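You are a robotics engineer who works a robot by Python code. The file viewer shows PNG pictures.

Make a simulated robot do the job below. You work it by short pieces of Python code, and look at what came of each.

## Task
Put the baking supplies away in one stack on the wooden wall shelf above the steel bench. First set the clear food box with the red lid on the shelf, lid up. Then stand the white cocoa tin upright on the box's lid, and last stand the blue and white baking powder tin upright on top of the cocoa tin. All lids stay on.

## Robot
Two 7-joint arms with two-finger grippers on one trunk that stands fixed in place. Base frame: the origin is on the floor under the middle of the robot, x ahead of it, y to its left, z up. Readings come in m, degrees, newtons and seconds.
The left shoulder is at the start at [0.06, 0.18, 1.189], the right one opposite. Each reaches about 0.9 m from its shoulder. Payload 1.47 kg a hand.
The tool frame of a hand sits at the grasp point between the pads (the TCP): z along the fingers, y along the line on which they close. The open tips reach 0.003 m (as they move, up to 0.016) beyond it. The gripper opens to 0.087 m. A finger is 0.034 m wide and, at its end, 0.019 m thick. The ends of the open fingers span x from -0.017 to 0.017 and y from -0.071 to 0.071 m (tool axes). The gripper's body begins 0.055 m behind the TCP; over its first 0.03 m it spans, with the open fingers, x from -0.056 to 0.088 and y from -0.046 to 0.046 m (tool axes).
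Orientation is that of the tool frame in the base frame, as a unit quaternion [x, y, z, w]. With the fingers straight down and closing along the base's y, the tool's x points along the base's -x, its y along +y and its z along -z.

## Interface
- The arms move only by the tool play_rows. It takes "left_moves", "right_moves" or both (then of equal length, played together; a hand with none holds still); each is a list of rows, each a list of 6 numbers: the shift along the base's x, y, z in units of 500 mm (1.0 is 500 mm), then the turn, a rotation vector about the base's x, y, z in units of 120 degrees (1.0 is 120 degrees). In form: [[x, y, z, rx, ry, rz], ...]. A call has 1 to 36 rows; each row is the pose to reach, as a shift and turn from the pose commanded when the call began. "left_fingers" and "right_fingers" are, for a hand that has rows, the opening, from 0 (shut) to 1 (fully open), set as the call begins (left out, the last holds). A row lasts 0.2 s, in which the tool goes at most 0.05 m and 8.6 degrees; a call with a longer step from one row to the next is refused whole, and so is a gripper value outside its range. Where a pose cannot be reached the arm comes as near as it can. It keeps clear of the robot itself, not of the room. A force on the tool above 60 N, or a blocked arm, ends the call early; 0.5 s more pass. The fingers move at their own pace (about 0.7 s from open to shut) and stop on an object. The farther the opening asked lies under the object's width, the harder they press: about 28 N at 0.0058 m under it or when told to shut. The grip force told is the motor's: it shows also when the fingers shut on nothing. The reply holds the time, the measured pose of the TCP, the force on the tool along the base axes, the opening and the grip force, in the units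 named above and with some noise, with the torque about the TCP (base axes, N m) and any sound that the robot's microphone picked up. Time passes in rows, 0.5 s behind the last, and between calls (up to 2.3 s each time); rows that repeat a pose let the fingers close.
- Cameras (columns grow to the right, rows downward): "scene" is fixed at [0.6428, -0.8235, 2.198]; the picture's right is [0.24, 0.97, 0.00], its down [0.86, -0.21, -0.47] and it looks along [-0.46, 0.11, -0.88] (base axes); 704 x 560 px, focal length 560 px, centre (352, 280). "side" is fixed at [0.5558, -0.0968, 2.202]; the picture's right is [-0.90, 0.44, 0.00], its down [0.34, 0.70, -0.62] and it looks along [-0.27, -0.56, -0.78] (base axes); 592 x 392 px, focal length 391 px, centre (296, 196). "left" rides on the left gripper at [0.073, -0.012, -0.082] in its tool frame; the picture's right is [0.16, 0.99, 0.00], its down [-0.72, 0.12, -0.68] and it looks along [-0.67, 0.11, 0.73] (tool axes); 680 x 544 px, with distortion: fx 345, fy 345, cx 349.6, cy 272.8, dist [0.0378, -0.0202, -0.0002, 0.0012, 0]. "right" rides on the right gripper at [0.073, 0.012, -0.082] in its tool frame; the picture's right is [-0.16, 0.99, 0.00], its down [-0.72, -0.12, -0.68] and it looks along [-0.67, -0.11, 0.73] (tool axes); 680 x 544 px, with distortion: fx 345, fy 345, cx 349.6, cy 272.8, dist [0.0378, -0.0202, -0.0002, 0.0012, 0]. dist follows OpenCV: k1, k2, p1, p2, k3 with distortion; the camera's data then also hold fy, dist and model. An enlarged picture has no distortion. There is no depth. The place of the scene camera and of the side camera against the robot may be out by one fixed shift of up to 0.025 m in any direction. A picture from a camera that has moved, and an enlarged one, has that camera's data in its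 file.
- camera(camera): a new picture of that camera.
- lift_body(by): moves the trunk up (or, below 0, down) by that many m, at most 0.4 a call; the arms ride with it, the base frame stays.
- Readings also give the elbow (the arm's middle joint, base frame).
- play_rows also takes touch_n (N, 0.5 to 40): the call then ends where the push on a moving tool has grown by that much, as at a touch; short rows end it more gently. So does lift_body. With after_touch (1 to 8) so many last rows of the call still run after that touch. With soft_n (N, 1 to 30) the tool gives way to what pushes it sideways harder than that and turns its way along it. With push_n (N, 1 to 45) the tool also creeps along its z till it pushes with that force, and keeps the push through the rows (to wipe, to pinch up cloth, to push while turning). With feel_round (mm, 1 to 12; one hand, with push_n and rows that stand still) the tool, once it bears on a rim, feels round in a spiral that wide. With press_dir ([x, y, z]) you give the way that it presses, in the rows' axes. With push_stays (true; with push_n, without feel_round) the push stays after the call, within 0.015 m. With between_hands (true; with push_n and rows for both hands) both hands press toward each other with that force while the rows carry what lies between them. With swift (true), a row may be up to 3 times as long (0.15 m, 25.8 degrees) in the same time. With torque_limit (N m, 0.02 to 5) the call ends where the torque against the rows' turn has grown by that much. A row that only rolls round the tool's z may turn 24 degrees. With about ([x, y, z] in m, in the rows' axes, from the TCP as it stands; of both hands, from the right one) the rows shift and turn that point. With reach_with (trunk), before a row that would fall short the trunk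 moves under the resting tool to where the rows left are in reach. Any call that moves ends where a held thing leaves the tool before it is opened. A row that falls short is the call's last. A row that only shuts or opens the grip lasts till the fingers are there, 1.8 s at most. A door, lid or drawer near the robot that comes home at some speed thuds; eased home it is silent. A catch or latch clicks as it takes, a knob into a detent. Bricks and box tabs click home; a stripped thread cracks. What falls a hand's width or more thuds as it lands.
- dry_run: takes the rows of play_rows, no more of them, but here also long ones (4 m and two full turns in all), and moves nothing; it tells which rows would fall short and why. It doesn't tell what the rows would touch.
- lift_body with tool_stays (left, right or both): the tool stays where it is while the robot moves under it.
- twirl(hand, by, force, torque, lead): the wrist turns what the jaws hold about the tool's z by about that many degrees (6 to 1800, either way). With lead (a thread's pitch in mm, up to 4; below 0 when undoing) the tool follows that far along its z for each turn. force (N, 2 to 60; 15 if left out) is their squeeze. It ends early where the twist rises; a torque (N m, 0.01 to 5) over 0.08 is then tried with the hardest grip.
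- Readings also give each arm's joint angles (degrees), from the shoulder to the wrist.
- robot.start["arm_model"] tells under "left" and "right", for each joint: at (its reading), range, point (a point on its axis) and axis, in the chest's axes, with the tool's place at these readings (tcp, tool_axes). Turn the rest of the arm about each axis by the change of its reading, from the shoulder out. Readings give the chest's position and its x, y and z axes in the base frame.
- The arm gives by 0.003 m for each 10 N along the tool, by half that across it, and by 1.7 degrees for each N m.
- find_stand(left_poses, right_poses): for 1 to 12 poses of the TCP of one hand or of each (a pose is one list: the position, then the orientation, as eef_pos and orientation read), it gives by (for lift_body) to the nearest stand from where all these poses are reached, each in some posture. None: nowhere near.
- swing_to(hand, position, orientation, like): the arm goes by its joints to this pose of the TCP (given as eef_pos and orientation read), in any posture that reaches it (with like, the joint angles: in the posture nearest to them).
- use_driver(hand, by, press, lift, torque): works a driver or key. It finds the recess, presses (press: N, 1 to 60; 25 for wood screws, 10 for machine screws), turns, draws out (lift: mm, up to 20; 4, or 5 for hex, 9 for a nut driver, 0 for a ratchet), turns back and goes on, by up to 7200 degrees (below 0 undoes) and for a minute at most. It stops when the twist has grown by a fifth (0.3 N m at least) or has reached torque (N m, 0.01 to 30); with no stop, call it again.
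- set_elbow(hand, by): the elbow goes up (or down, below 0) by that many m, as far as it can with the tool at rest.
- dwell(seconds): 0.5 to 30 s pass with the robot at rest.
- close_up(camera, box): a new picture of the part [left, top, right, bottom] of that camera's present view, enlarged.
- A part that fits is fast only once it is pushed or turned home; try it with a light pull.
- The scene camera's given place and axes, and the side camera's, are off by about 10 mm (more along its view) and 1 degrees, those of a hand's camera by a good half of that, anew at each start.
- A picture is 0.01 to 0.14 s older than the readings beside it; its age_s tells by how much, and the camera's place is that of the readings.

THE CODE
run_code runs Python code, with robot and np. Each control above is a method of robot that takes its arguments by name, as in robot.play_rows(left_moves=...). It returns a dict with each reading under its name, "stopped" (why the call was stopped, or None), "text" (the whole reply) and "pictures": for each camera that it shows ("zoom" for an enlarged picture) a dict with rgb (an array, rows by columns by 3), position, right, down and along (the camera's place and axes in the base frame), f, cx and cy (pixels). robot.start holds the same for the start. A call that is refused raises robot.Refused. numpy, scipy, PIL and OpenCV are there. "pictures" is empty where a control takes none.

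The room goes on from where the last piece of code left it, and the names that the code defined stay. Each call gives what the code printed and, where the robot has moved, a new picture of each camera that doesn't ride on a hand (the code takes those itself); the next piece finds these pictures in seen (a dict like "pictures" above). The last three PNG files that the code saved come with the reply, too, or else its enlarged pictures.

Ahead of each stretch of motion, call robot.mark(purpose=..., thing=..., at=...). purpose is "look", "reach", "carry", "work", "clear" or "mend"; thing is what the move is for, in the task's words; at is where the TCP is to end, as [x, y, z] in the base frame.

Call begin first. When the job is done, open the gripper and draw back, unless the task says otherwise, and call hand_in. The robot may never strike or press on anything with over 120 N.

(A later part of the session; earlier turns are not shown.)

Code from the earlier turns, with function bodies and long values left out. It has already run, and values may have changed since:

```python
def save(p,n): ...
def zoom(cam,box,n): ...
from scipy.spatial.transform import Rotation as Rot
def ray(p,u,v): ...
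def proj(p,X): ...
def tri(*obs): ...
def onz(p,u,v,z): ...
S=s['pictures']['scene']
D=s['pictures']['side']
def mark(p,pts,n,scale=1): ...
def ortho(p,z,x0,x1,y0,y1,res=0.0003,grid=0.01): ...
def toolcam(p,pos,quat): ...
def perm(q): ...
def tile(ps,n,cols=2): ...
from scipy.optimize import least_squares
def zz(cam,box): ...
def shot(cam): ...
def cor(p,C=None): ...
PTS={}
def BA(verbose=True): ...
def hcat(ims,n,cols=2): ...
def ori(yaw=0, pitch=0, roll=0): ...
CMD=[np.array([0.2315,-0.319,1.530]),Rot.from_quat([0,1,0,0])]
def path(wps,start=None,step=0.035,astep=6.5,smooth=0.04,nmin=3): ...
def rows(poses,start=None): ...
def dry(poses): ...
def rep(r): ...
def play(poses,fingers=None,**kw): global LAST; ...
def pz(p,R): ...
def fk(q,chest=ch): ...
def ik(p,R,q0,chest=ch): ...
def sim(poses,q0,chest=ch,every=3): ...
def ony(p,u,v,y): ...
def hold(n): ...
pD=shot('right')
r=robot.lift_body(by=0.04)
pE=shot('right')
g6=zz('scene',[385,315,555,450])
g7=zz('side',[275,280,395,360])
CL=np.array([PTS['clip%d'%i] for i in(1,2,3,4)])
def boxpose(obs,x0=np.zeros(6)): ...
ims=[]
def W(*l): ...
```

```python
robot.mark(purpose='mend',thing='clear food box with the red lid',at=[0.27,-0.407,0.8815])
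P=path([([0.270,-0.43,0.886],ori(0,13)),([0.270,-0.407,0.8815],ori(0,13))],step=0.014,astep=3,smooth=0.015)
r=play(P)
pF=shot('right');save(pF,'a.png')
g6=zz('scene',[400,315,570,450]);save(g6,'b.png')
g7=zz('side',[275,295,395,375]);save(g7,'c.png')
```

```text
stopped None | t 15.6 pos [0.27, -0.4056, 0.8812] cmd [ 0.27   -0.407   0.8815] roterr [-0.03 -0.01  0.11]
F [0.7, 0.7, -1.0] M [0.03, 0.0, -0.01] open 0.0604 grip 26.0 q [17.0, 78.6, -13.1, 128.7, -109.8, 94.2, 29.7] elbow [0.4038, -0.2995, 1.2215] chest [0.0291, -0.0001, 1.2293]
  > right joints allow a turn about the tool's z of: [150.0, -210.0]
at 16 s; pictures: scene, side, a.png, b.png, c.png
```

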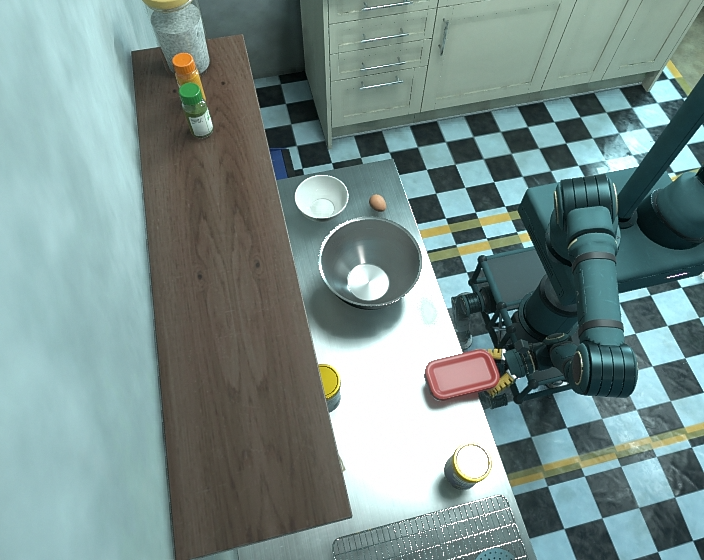

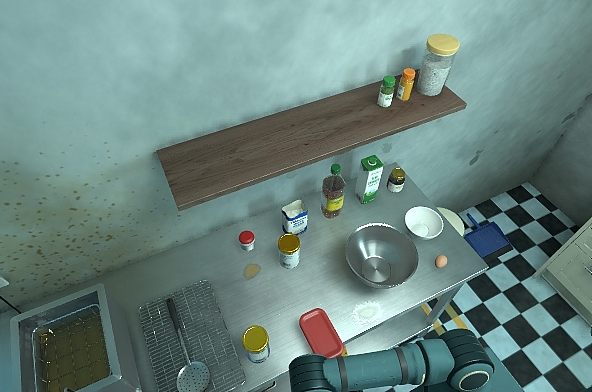

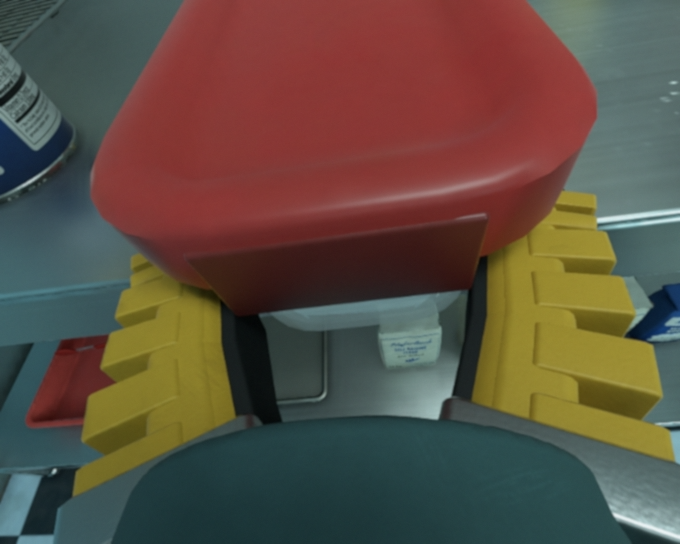

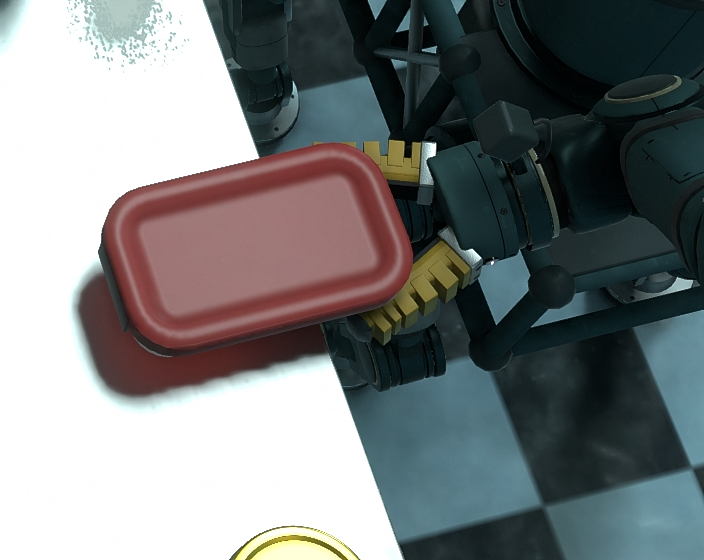

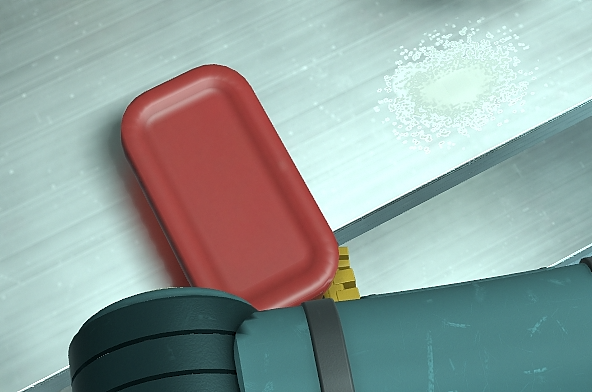

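```python
xF=boxpose([(pF,[(187,258),(489,213),(236,316),(471,290)])],np.array([0,.08,0,0,0,0]))
ycl=CL[:,1].mean()+xF[1];print('clip y',ycl)
assert -0.386<ycl<-0.378
r=play(hold(1),fingers=1.0)
yg=ycl-0.022
robot.mark(purpose='reach',thing='clear food box with the red lid',at=[0.27,float(yg),0.894])
P=path([([0.270,-0.370,0.884],ori(0,9,4)),([0.270,-0.366,0.888],ori(0,0,45)),([0.270,-0.370,0.890],ori(0,-9,86)),([0.270,yg,0.894],ori(0,-10,90))],step=0.011,astep=7.5,smooth=0.006)
print(len(P));dry(P)
r=play(P)
pG=shot('right');save(pG,'a.png')
g6=zz('scene',[400,315,570,450]);save(g6,'b.png')
g7=zz('side',[275,295,395,375]);save(g7,'c.png')
```

```text
shift [-0.0002  0.0827  0.0003] rot [ 1.3293 -0.8168  1.414 ] res [-0.4 -1.3 -0.4  1.4  0.4  1.4  0.6 -1.5]
clip y -0.3822834737090183
stopped None | t 16.3 pos [0.2701, -0.4056, 0.8811] cmd [ 0.27   -0.407   0.8815] roterr [-0.14 -0.   -0.  ]
F [-0.1, 0.0, 0.2] M [-0.04, 0.01, -0.03] open 0.0873 grip 0.1 q [17.0, 78.6, -13.1, 128.6, -109.8, 94.2, 29.7] elbow [0.4038, -0.2995, 1.2215] chest [0.0291, -0.0002, 1.2293]
  > right joints allow a turn about the tool's z of: [150.0, -210.0]
20
every row is in reach
stopped None | t 20.8 pos [0.2723, -0.4035, 0.8933] cmd [ 0.27   -0.4043  0.894 ] roterr [-0.14  0.07 -0.09]
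F [0.1, 0.0, 0.2] M [-0.01, 0.01, 0.03] open 0.0873 grip 0.1 q [3.1, 93.7, -24.8, 117.8, -88.0, 95.2, 122.5] elbow [0.4204, -0.1927, 1.1615] chest [0.0291, -0.0001, 1.2289]
  > right joints allow a turn about the tool's z of: [50.0, -290.0]
at 21 s; pictures: scene, side, a.png, b.png, c.png
```

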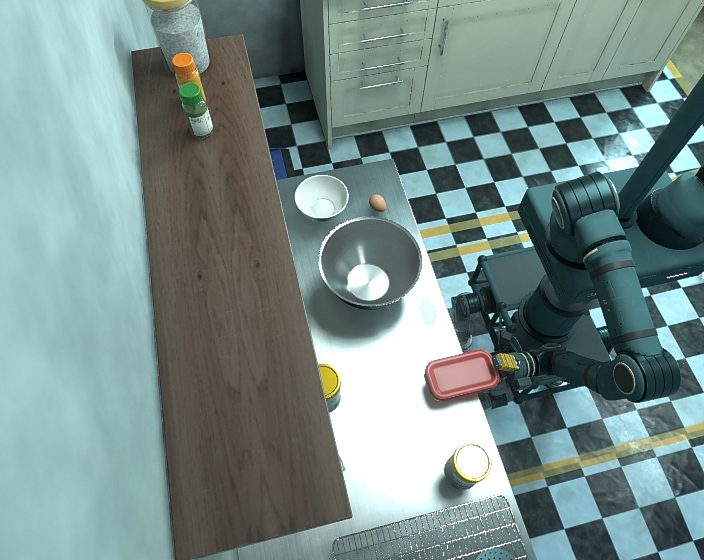

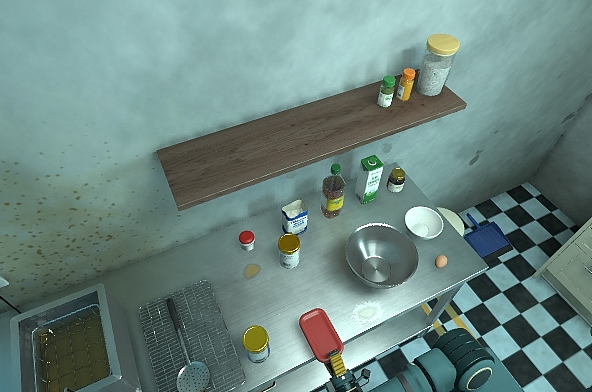

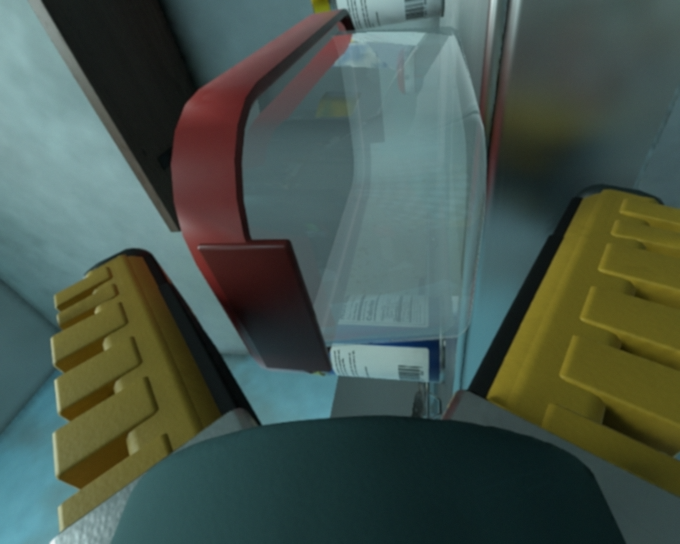

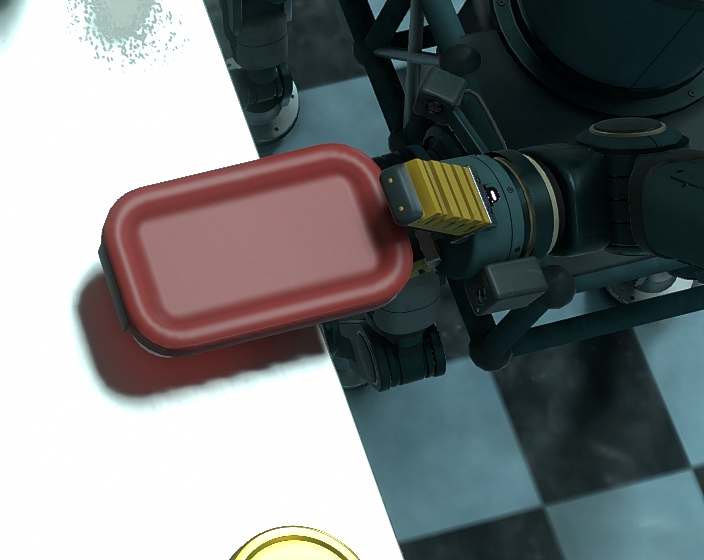

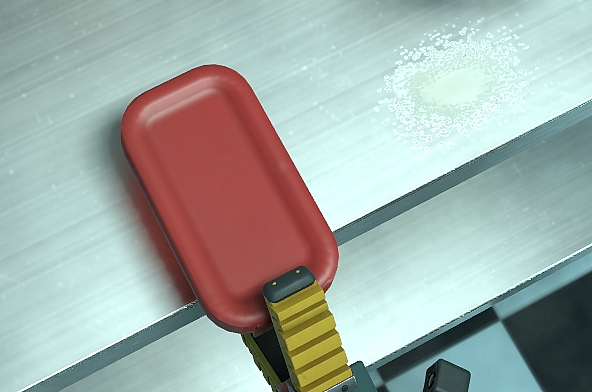

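```python
xG=boxpose([(pG,[(265,367),(197,246),(329,372),(292,239)])],np.array([0,.08,0,0,0,0]))
Rg=Rot.from_quat(r['right_orientation'])
for X in([0.27,-0.472,0.927],[0.27,-0.484,0.858]): print(Rg.inv().apply(np.array(X)+xG[:3]-r['right_eef_pos']))
r=play(hold(1),fingers=0.0)
pH=shot('right');save(pH,'a.png');rH=r
g6=zz('scene',[400,315,570,450]);save(g6,'b.png')
g7=zz('side',[275,295,395,375]);save(g7,'c.png')
```

```text
shift [-0.001   0.0827 -0.0001] rot [-2.3589 -1.7654  1.4517] res [-1.5  0.7  0.6 -0.8  1.6 -0.9 -0.7  0.9]
[ 0.0034 -0.0356 -0.008 ]
[ 0.0033  0.0344 -0.0083]
stopped None | t 25.9 pos [0.2722, -0.4035, 0.8931] cmd [ 0.27   -0.4043  0.894 ] roterr [ 0.02  0.07 -0.09]
F [0.4, -1.1, -1.0] M [0.09, 0.0, -0.01] open 0.0706 grip 23.2 q [3.1, 93.6, -24.7, 118.0, -88.2, 95.1, 122.6] elbow [0.4187, -0.193, 1.1624] chest [0.0291, -0.0003, 1.2289]
  > right joints allow a turn about the tool's z of: [50.0, -290.0]
at 27 s; pictures: scene, side, a.png, b.png, c.png
```

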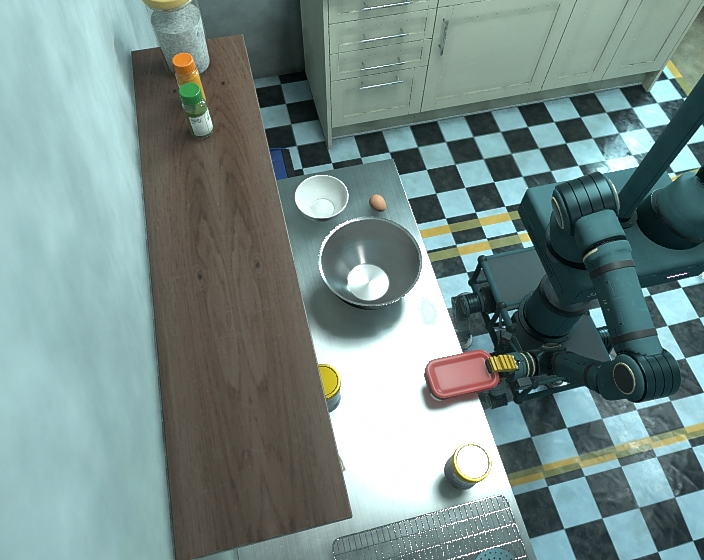

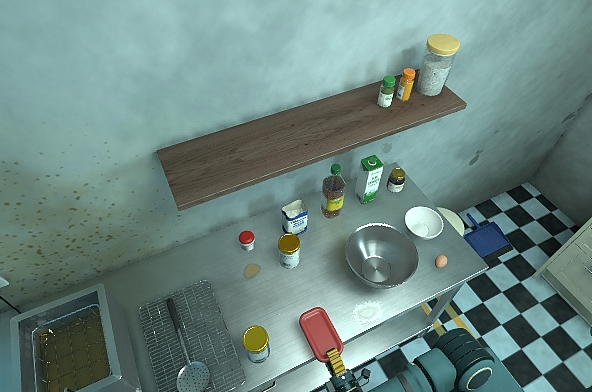

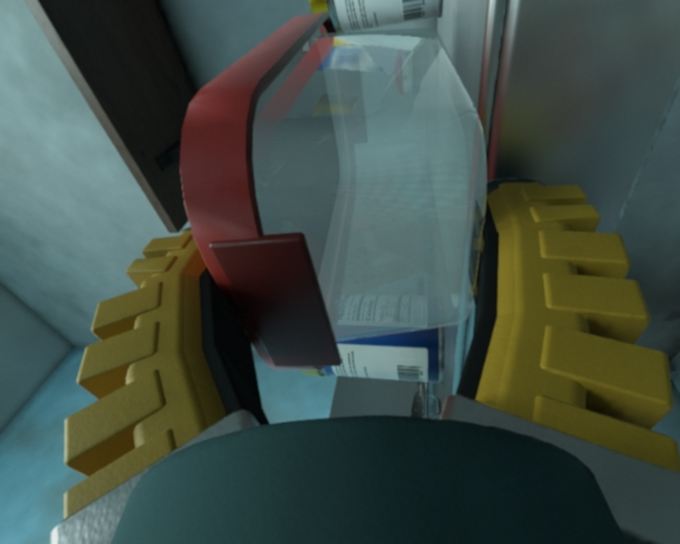

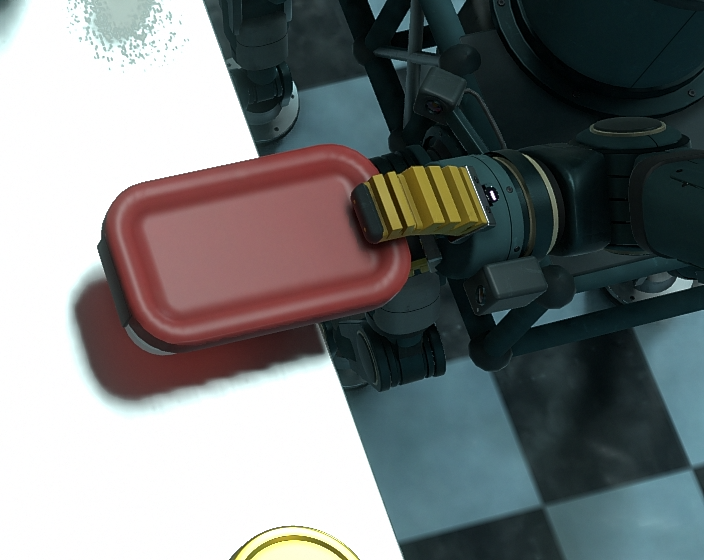

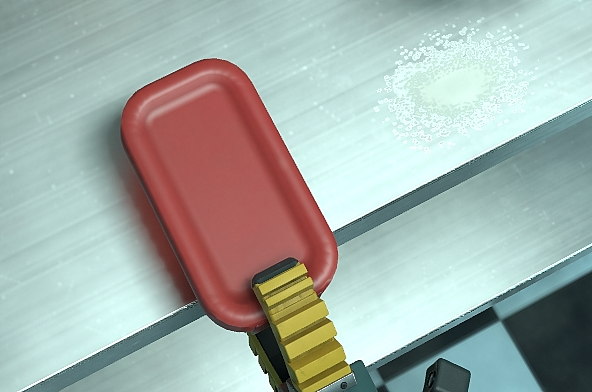

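```python
xH=boxpose([(pH,[(275,364),(211,243),(340,364),(305,233)])],np.array([0,.08,0,0,0,0]))
robot.mark(purpose='carry',thing='clear food box with the red lid',at=[0.18,-0.78,1.404])
P=path([([0.272,-0.41,0.945],ori(0,-8,90))],step=0.015,astep=3)
r=play(P)
pI=shot('right');save(pI,'a.png');rI=r
g6=zz('scene',[400,305,570,440]);save(g6,'b.png')
g7=zz('side',[275,290,395,370]);save(g7,'c.png')
```

```text
shift [-0.001   0.0812 -0.0019] rot [-5.1266 -1.1192  1.2994] res [-0.9  0.2  0.3 -0.2  0.9 -0.3 -0.3  0.3]
stopped None | t 28.3 pos [0.2718, -0.4095, 0.9449] cmd [ 0.272 -0.41   0.945] roterr [-0.03 -0.25 -0.06]
F [0.1, 0.3, -1.3] M [0.08, 0.0, -0.02] open 0.0706 grip 24.1 q [0.8, 85.3, -25.4, 127.3, -90.7, 93.8, 123.5] elbow [0.425, -0.2012, 1.2155] chest [0.0305, 0.0002, 1.2295]
  > right joints allow a turn about the tool's z of: [50.0, -290.0]
at 29 s; pictures: scene, side, a.png, b.png, c.png
```

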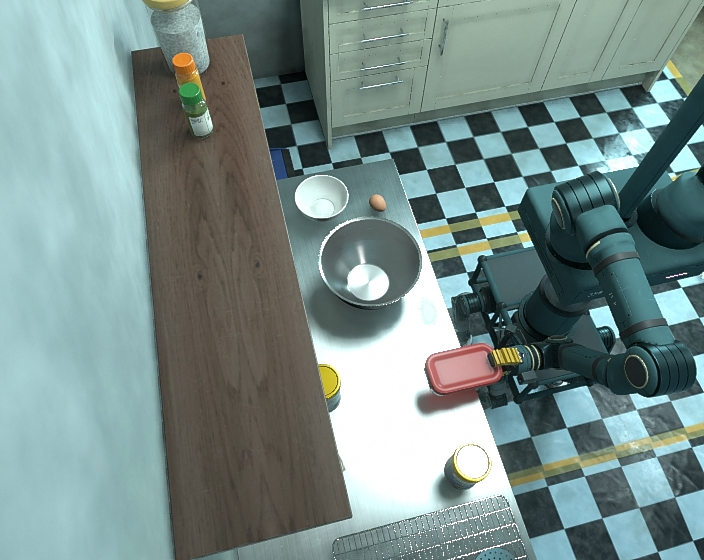

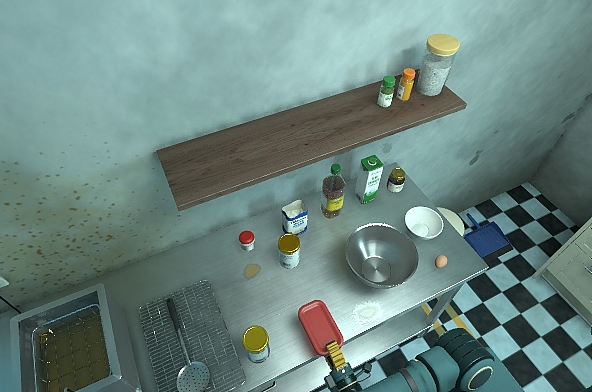

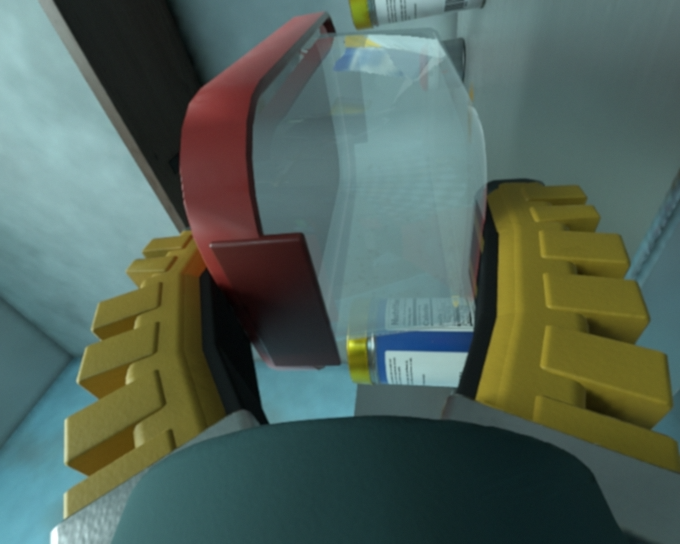

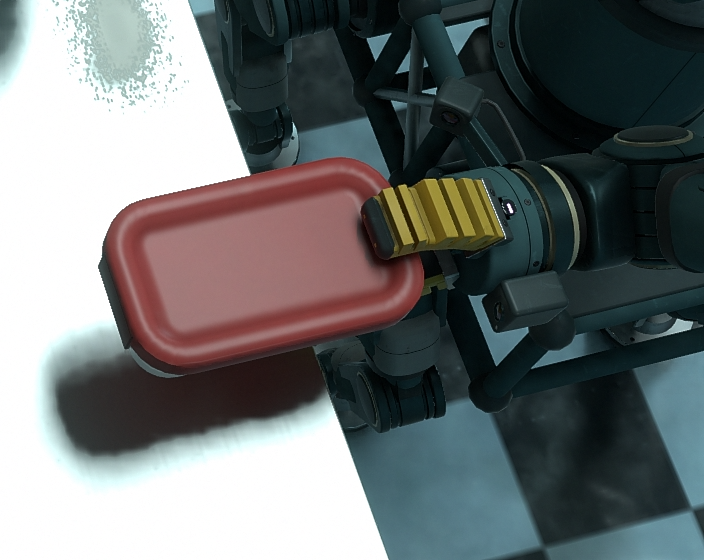

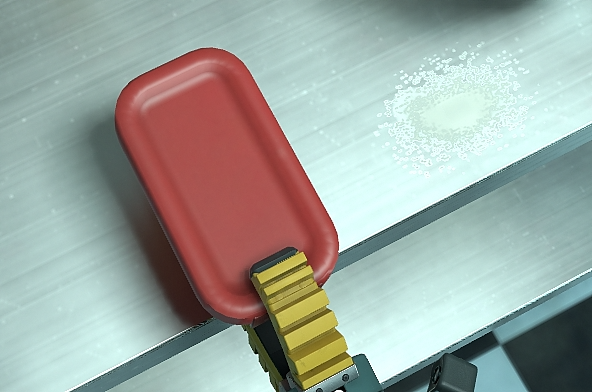

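```python
Rb=ori(0,-7,90)
P=path([([0.29,-0.54,1.09],Rb),([0.27,-0.60,1.25],Rb),([0.22,-0.615,1.455],Rb),([0.175,-0.76,1.445],Rb),([0.17,-0.785,1.424],Rb)],step=0.032,smooth=0.04)
print(len(P));d=dry(P)
for p,_ in P[12:]: print(p.round(3),end=' ')
assert 'every row' in d['text']
r=play(P)
pJ=shot('right');save(pJ,'a.png');rJ=r
g6=zz('scene',[200,200,400,360]);save(g6,'b.png')
g7=zz('side',[235,100,375,193]);save(g7,'c.png')
```

```text
26
every row is in reach
[ 0.266 -0.6    1.264] [ 0.259 -0.603  1.295] [ 0.252 -0.606  1.326] [ 0.244 -0.608  1.357] [ 0.236 -0.61   1.388] [ 0.229 -0.612  1.418] [ 0.221 -0.621  1.442] [ 0.212 -0.641  1.452] [ 0.203 -0.67   1.451] [ 0.193 -0.7    1.449] [ 0.184 -0.731  1.447] [ 0.176 -0.759  1.439] [ 0.172 -0.777  1.43 ] [ 0.17  -0.785  1.424] stopped None | t 37.0 pos [0.17, -0.7858, 1.4228] cmd [ 0.17  -0.785  1.424] roterr [ 0.11 -0.    0.  ]
F [0.4, -0.6, -1.1] M [0.08, 0.03, 0.01] open 0.0706 grip 23.9 q [-51.9, 5.9, -127.5, 110.5, -159.1, 45.6, 72.7] elbow [0.0935, -0.3111, 1.5679] chest [0.0305, 0.0001, 1.229]
  > right joints allow a turn about the tool's z of: [100.0, -260.0]
at 38 s; pictures: scene, side, a.png, b.png, c.png
```

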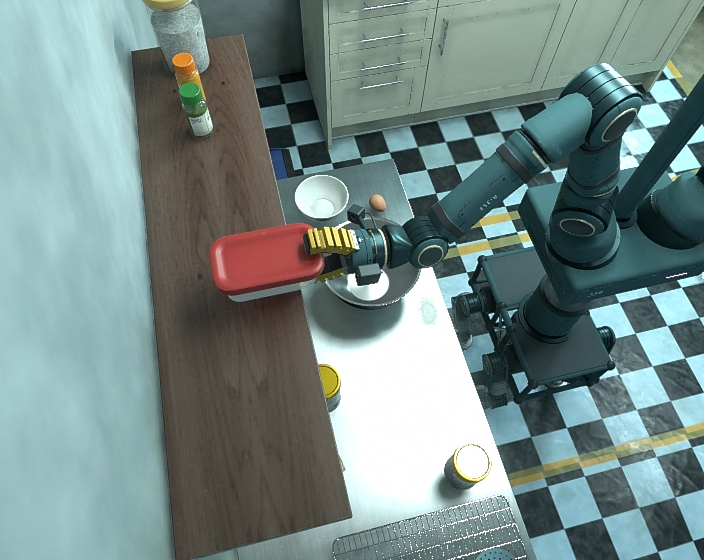

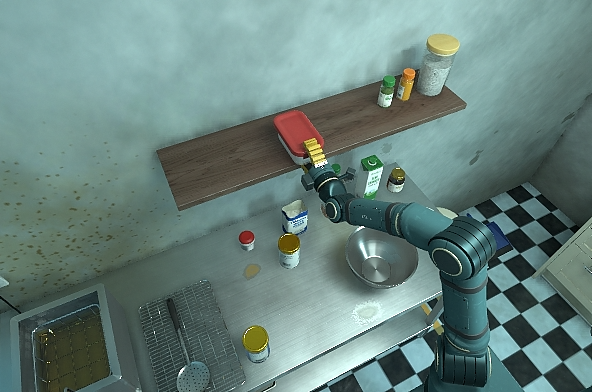

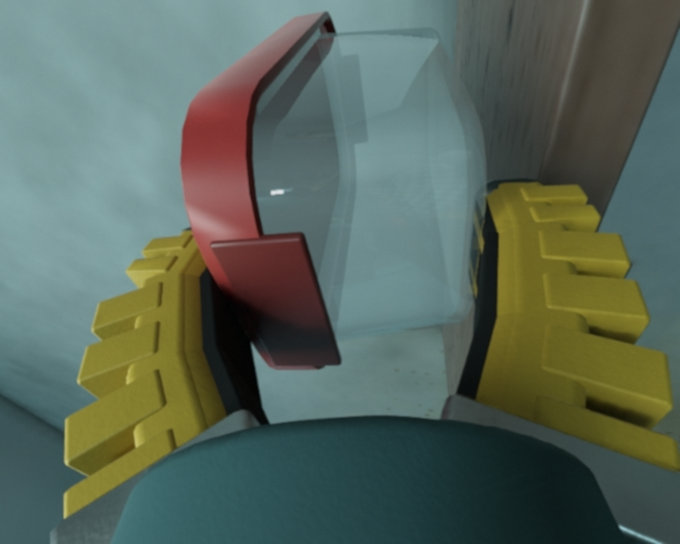

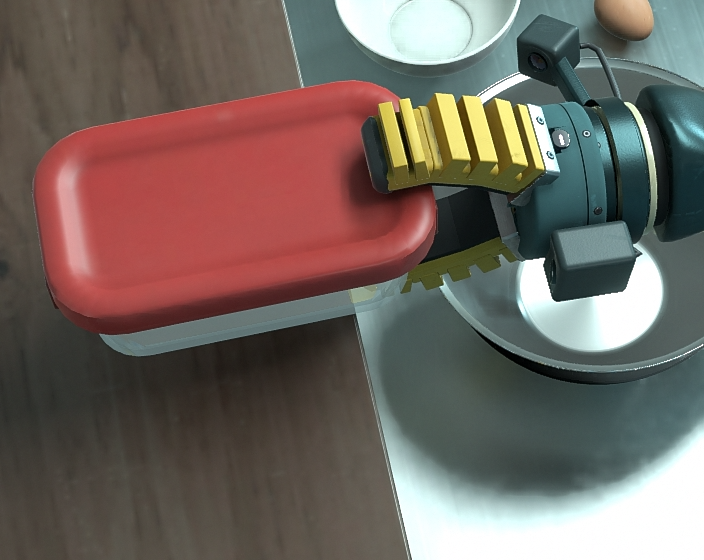

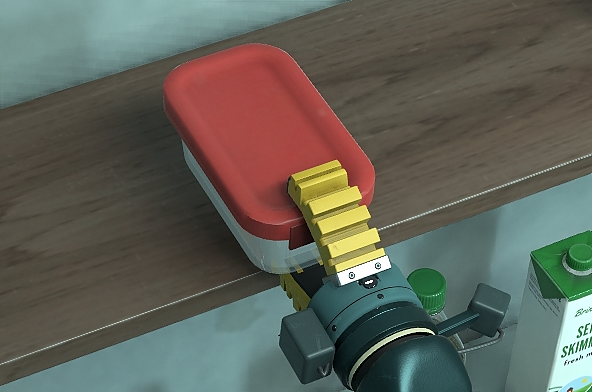

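```python
c=cor(pJ)
for u,v in[(587,0),(543,176),(679,37),(602,226)]: print(ony(c,u,v,-0.808), onz(c,u,v,1.3676),onz(c,u,v,1.3476))
print(c['position'])
print(onz(cor(g6),283,0,1.3676),onz(cor(g6),410,559,1.3676))
hcat([ortho(cor(p),1.455,0.10,0.24,-0.97,-0.74,res=0.00035) for p in (g6,g7)],'a.png')
```

```text
[ 0.1169 -0.808   1.3691] [ 0.1176 -0.812   1.3676] [ 0.126  -0.8648  1.3476]
[ 0.1575 -0.808   1.3693] [ 0.16   -0.8125  1.3676] [ 0.1904 -0.8656  1.3476]
[ 0.1263 -0.808   1.3484] [ 0.118  -0.7754  1.3676] [ 0.1267 -0.8094  1.3476]
[ 0.1768 -0.808   1.3485] [ 0.1519 -0.7756  1.3676] [ 0.178  -0.8096  1.3476]
[ 0.1013 -0.7097  1.4063]
[ 0.0057 -0.8082  1.3676] [ 0.3177 -0.8085  1.3676]
at 38 s; pictures: a.png
```

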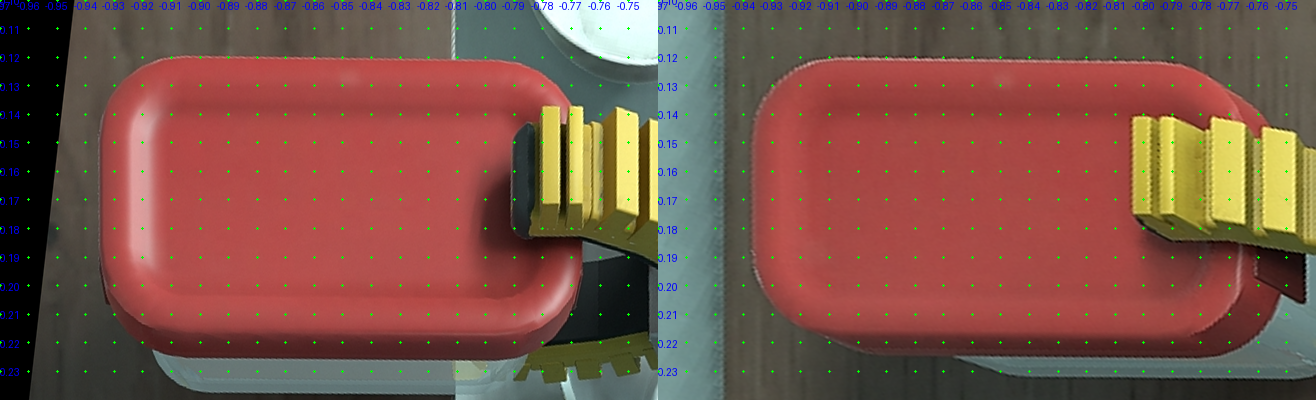

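```python
P=[(np.array([0.17,-0.785,z]),Rb) for z in (1.420,1.415,1.411,1.408,1.406,1.4045,1.403,1.4015,1.400)]
r=play(P,touch_n=2)
pK=shot('right');save(pK,'a.png')
g6=zz('scene',[200,200,400,360]);save(g6,'b.png')
g7=zz('side',[235,100,375,193]);save(g7,'c.png')
```

```text
stopped stopped in row 9 (right hand): the force on the tool changed by as much as was asked; the commanded pose now lies on the row's line, as far along as the tool got | t 42.0 pos [0.1711, -0.7851, 1.4046] cmd [ 0.1711 -0.7851  1.4046] roterr [0. 0. 0.]
F [0.7, 0.5, 0.9] M [0.03, 0.0, 0.0] open 0.0706 grip 23.8 q [-51.7, 3.0, -125.5, 112.0, -159.5, 49.6, 71.0] elbow [0.0813, -0.324, 1.5654] chest [0.0305, 0.0003, 1.229]
  > right joints allow a turn about the tool's z of: [100.0, -260.0]
  > stopped in row 9 (right hand): the force on the tool changed by as much as was asked; the commanded pose now lies on the row's line, as far along as the tool got
at 43 s; pictures: scene, side, a.png, b.png, c.png
```

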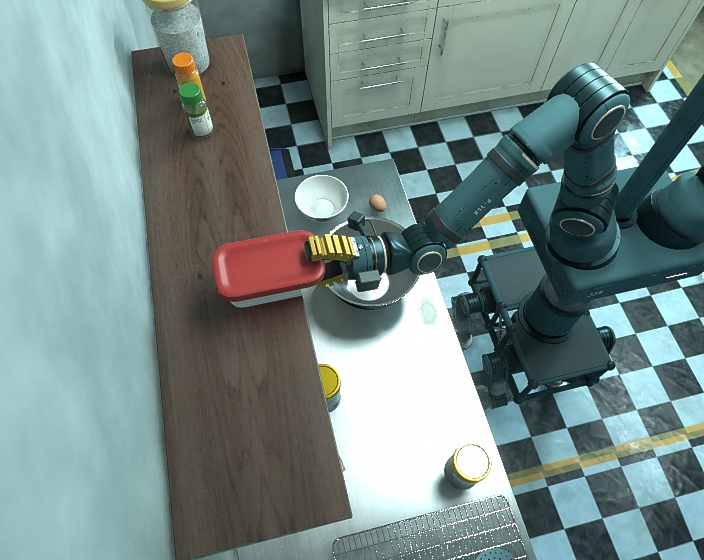

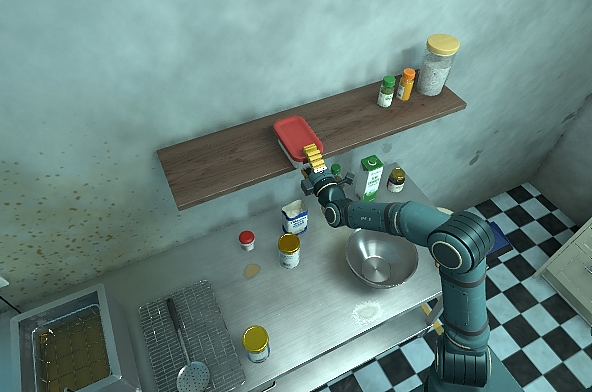

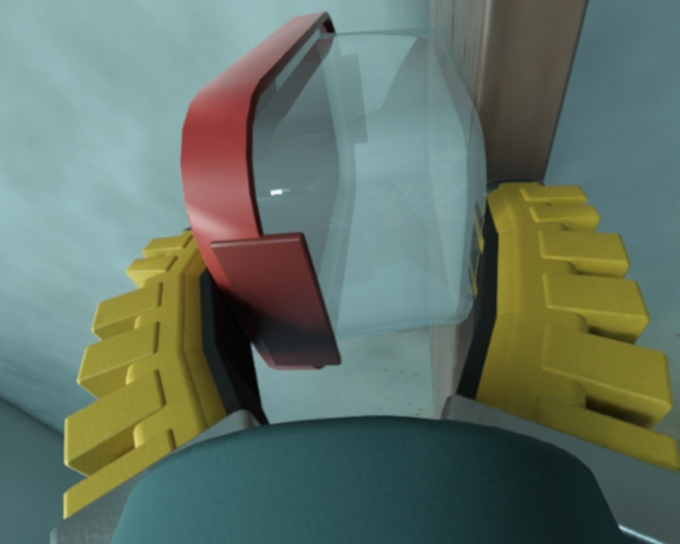

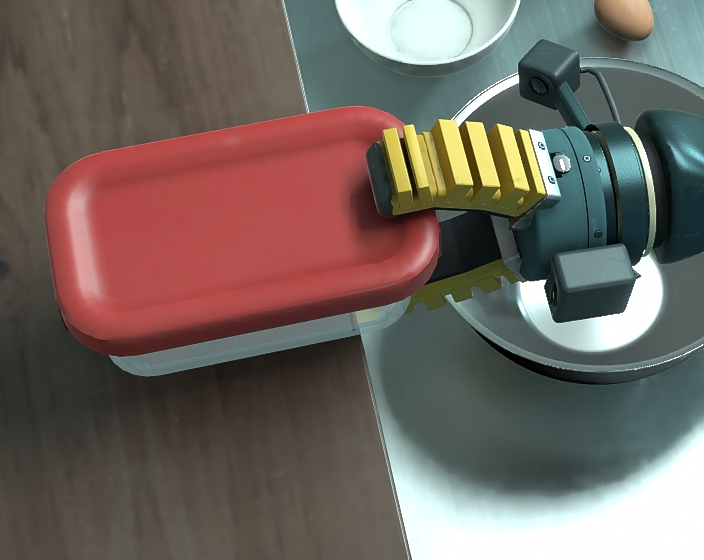

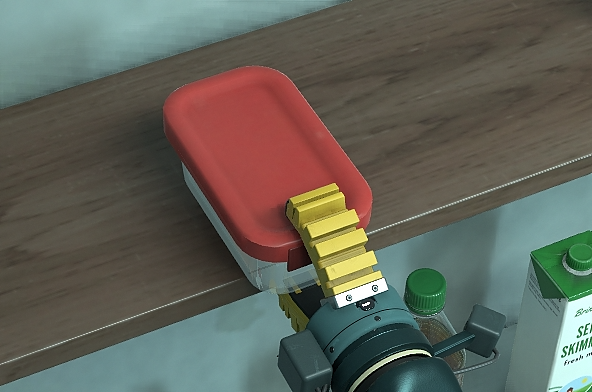

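```python
CMD[0]=np.array([0.170,-0.785,1.4045]);CMD[1]=Rb
robot.mark(purpose='clear',thing='clear food box with the red lid',at=[0.17,-0.742,1.399])
r=play(hold(1),fingers=1.0)
P=path([([0.170,-0.750,1.402],ori(0,-6,86)),([0.170,-0.742,1.398],ori(0,-2,50))],step=0.014,astep=8,smooth=0.006)
r=play(P)
robot.mark(purpose='work',thing='clear food box with the red lid',at=[0.169,-0.836,1.391])
P=path([([0.169,-0.748,1.392],ori(0,3,3)),([0.169,-0.765,1.3915],ori(0,3,0)),([0.169,-0.836,1.3915],ori(0,3,0))],step=0.008,astep=8,smooth=0.005)
d=dry(P);assert 'every row' in d['text']
r=play(P,fingers=0.74)
pM=shot('right');save(pM,'a.png')
g6=zz('scene',[170,210,370,370]);save(g6,'b.png')
g7=zz('side',[225,85,365,178]);save(g7,'c.png')
```

```text
stopped None | t 43.5 pos [0.1711, -0.7851, 1.4046] cmd [ 0.17   -0.785   1.4045] roterr [ 0.11 -0.    0.  ]
F [0.0, 0.1, 0.0] M [-0.01, 0.01, 0.01] open 0.087 grip 0.0 q [-51.7, 3.0, -125.5, 112.0, -159.5, 49.5, 71.1] elbow [0.0796, -0.325, 1.5636] chest [0.0305, 0.0003, 1.229]
  > right joints allow a turn about the tool's z of: [100.0, -260.0]
stopped None | t 45.7 pos [0.1714, -0.7428, 1.3969] cmd [ 0.17  -0.742  1.398] roterr [-0.03  0.02 -0.12]
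F [0.2, 0.7, -0.7] M [0.03, 0.01, 0.01] open 0.087 grip 0.0 q [-41.8, 17.6, -123.1, 119.5, -161.2, 41.2, 46.7] elbow [0.1499, -0.2645, 1.5724] chest [0.0306, 0.0001, 1.229]
  > right joints allow a turn about the tool's z of: [140.0, -220.0]
every row is in reach
stopped None | t 50.0 pos [0.169, -0.8346, 1.39] cmd [ 0.169  -0.836   1.3915] roterr [ 0.09 -0.11 -0.  ]
F [-0.6, 0.1, 0.4] M [0.0, -0.03, -0.01] open 0.0652 grip 3.8 q [-35.5, -12.1, -99.3, 100.4, -147.7, 40.4, -45.7] elbow [0.0147, -0.3734, 1.5362] chest [0.0307, 0.0004, 1.2293]
  > right joints allow a turn about the tool's z of: [290.0, -140.0]
at 50 s; pictures: scene, side, a.png, b.png, c.png
```

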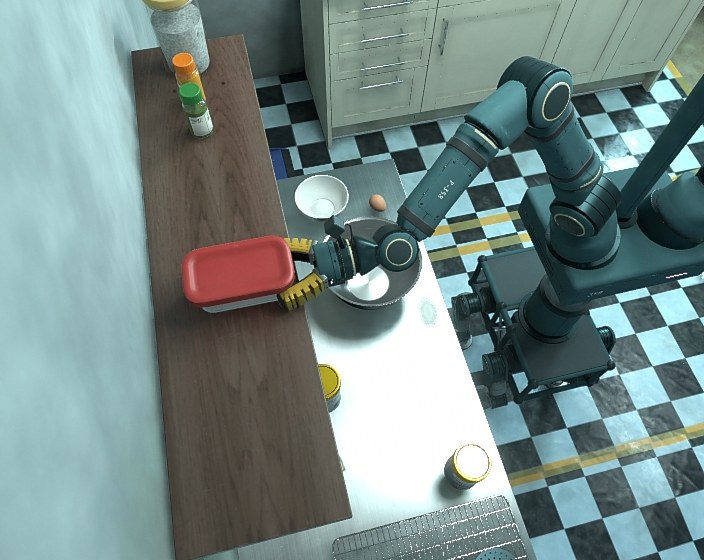

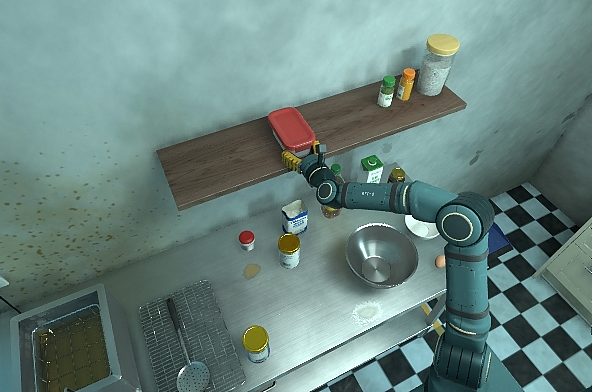

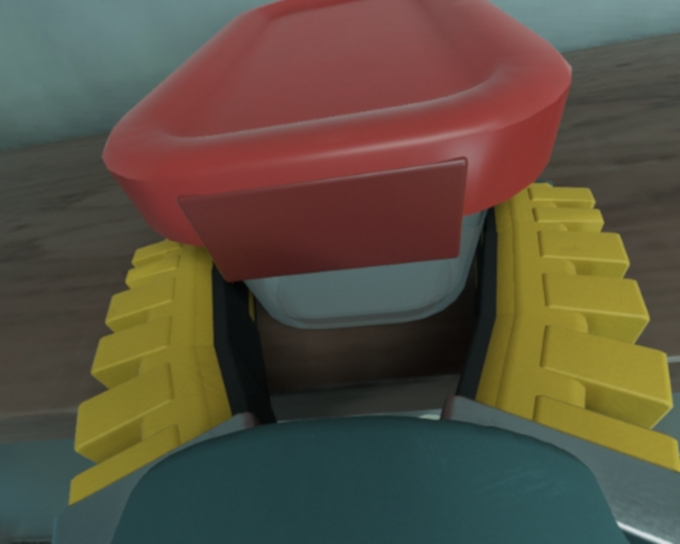

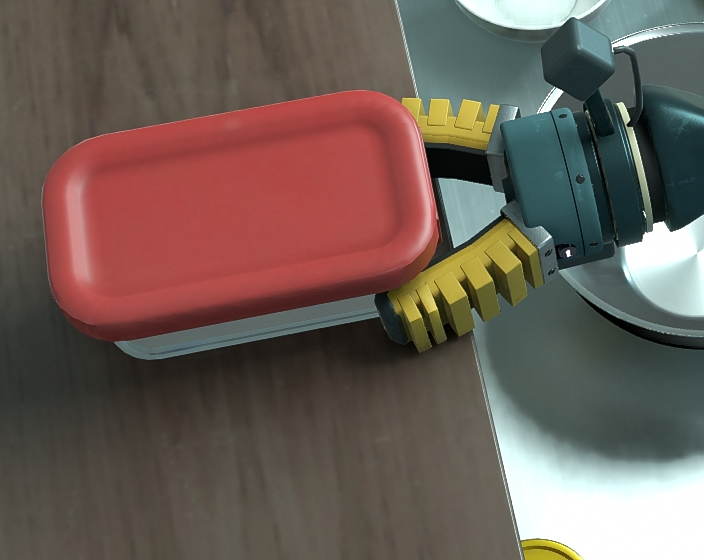

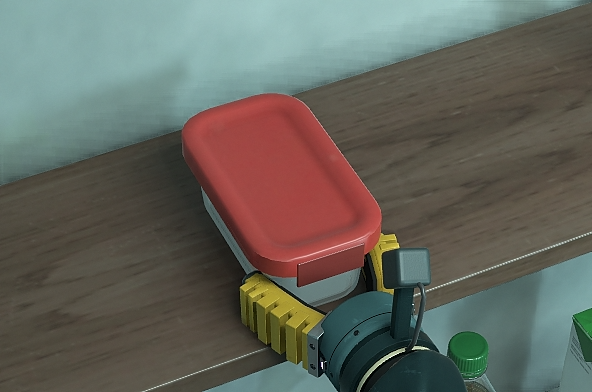

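```python
xM=boxpose([(pM,[(179,197),(468,156),(226,281),(461,257)])],np.array([-.1,-.35,.51,0,0,0]))
print('clip',CL.mean(0)+xM[:3])
hcat([ortho(cor(p),1.436,0.10,0.24,-1.01,-0.78,res=0.00035) for p in (g6,g7)],'a.png')
cS,cD=cor(S),cor(D)
X,e=tri((cS,370,262),(cD,381.5,255));print('bowl',X,e,onz(cS,378,306,X[2]))
co=PTS['cocoa'].copy()
Rc=ori(-10);dz=Rc.apply([0,0,1])
gc=np.array([co[0],co[1],0.930])+0.006*dz
Pc=path([([0.18,-0.72,1.392],ori(0,3)),([0.27,-0.64,1.15],ori(-6,2)),(gc-0.14*dz+[0,0,0.01],Rc),(gc-0.09*dz,Rc)],step=0.036,smooth=0.035)
dry(Pc+[(gc,Rc)]);print(len(Pc),gc)
```

```text
shift [-0.0993 -0.3482  0.5103] rot [ 1.2292 -0.3899 -0.8848] res [-0.2 -0.4 -0.2  0.4  0.2  0.3  0.3 -0.3]
clip [ 0.1706 -0.8132  1.4217]
bowl [-0.0538 -0.6095  0.9656] [0.0, 0.0] [ 0.0698 -0.6219  0.9656]
every row is in reach
21 [ 0.2269 -0.7999  0.93  ]
at 50 s; pictures: scene, side, a.png
```

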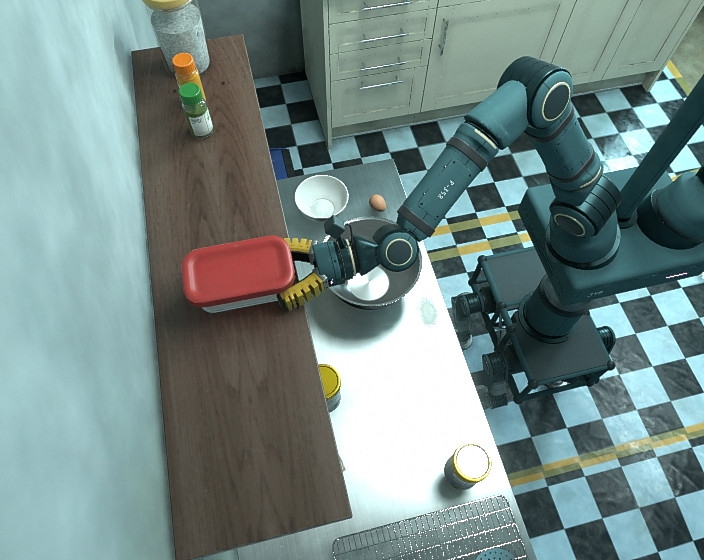

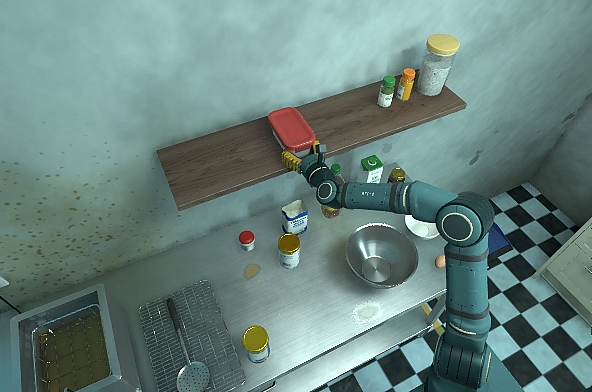

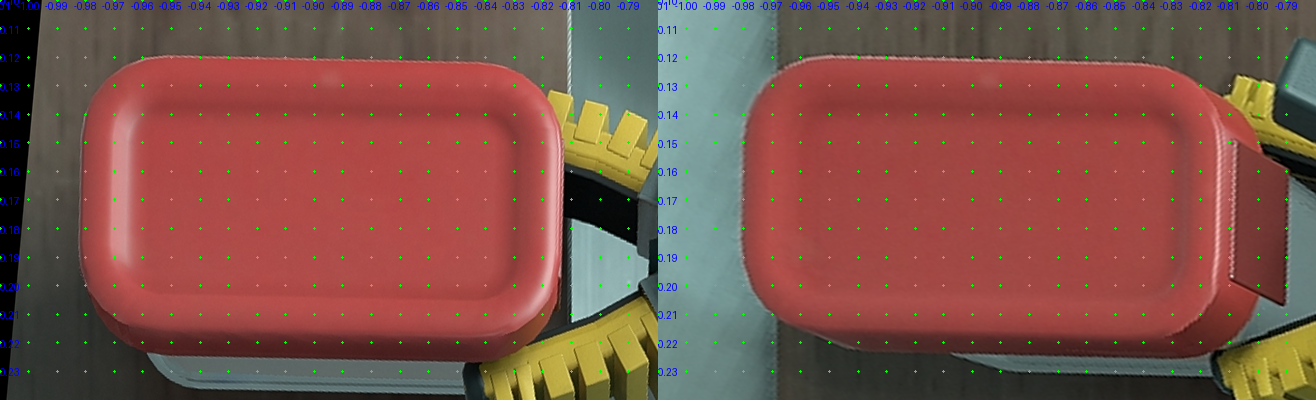

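```python
Rc=ori(0);dz=Rc.apply([0,0,1])
gc=np.array([co[0],co[1],0.930])+0.006*dz
Pc=path([([0.175,-0.72,1.392],ori(0,3)),([0.25,-0.65,1.15],ori(0,2)),(gc-0.14*dz+[0,0,0.012],Rc),(gc-0.08*dz,Rc)],step=0.036,smooth=0.035)
d=dry(Pc+[(gc,Rc)]);assert 'every row' in d['text']
robot.mark(purpose='reach',thing='white cocoa tin',at=[float(v) for v in gc])
r=play(Pc,fingers=1.0)
pN=shot('right');save(pN,'a.png');rN=r
n1=zz('right',[170,0,510,272]);save(n1,'b.png')
g7=zz('side',[240,215,380,308]);save(g7,'c.png')
```

```text
every row is in reach
stopped None | t 54.6 pos [0.229, -0.7194, 0.9285] cmd [ 0.2279 -0.72    0.93  ] roterr [0.   0.11 0.11]
F [-0.5, 0.6, -1.3] M [0.01, -0.03, 0.0] open 0.0872 grip 0.0 q [35.1, 72.3, -43.2, 104.4, -136.3, 76.1, 24.1] elbow [0.3384, -0.4198, 1.2303] chest [0.0298, 0.0004, 1.2282]
  > right joints allow a turn about the tool's z of: [180.0, -230.0]
at 55 s; pictures: scene, side, a.png, b.png, c.png
```

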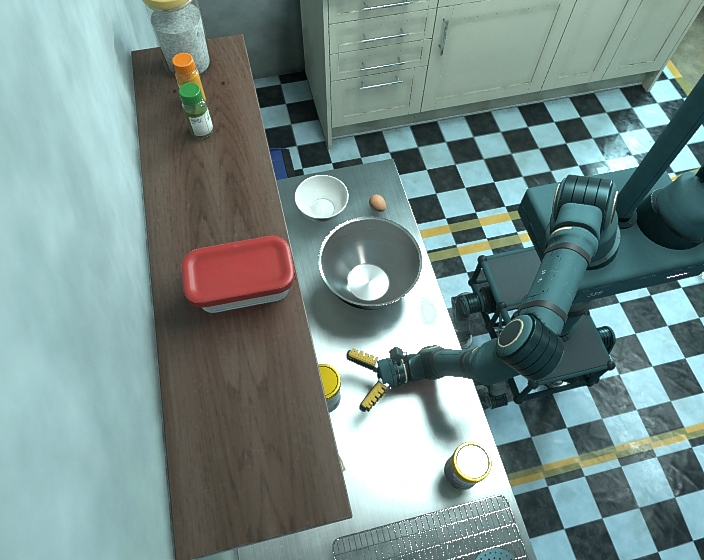

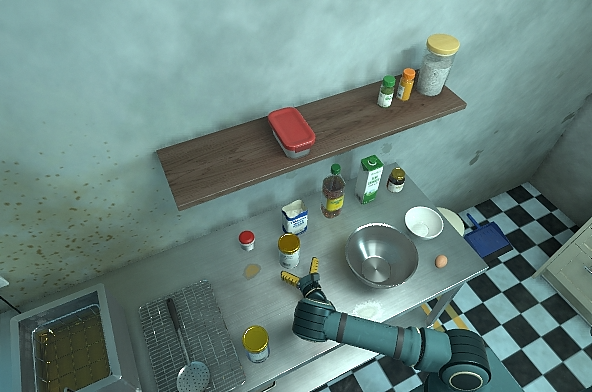

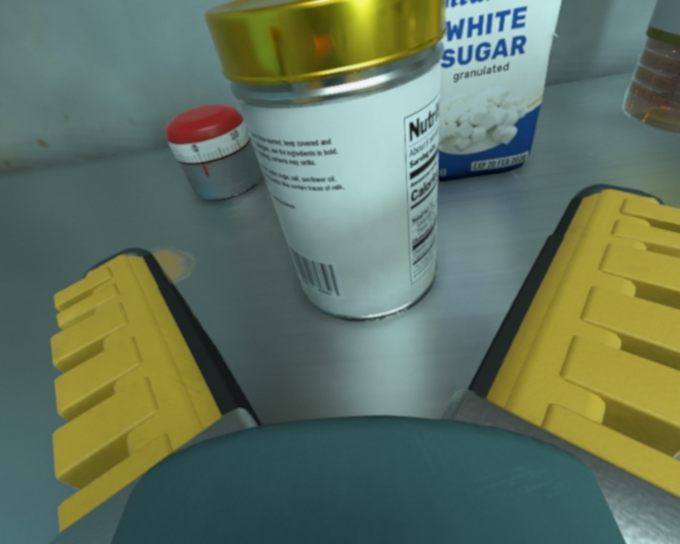

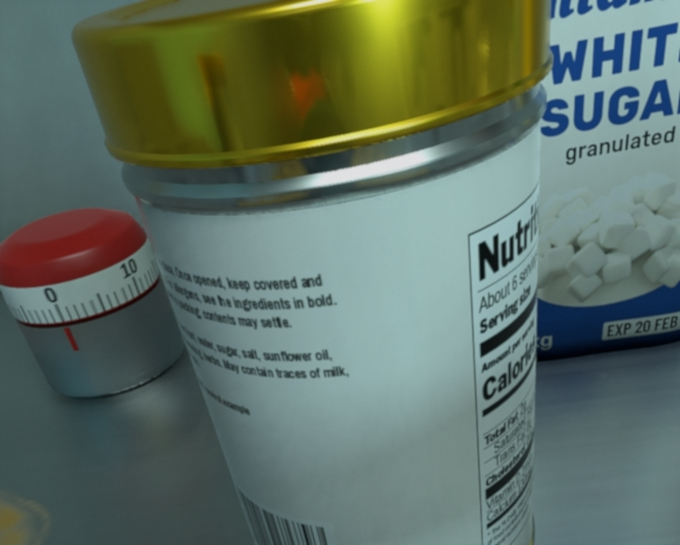

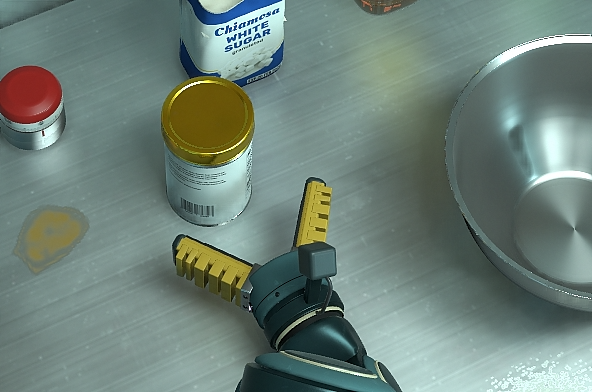

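```python
def circ(c,rad,z,n=60):
    a=np.linspace(0,2*np.pi,n,endpoint=False);return np.stack([c[0]+rad*np.cos(a),c[1]+rad*np.sin(a),np.full(n,z)],1)
def tinpts(c,z0): return np.concatenate([circ(c,0.038,z0+0.001),circ(c,0.0395,z0+0.110),circ(c,0.039,z0+0.128)])
mark(cor(pN),tinpts(co,0.858),'a.png',1.8)
mark(cor(g7),tinpts(co,0.858),'b.png',2)
for u,v in [(440,178),(525,170)]: print('sugar',onz(cor(pN),u,v,0.858))
```

```text
sugar [ 0.1682 -0.8909  0.858 ]
sugar [ 0.108  -0.8842  0.858 ]
at 55 s; pictures: a.png, b.png
```

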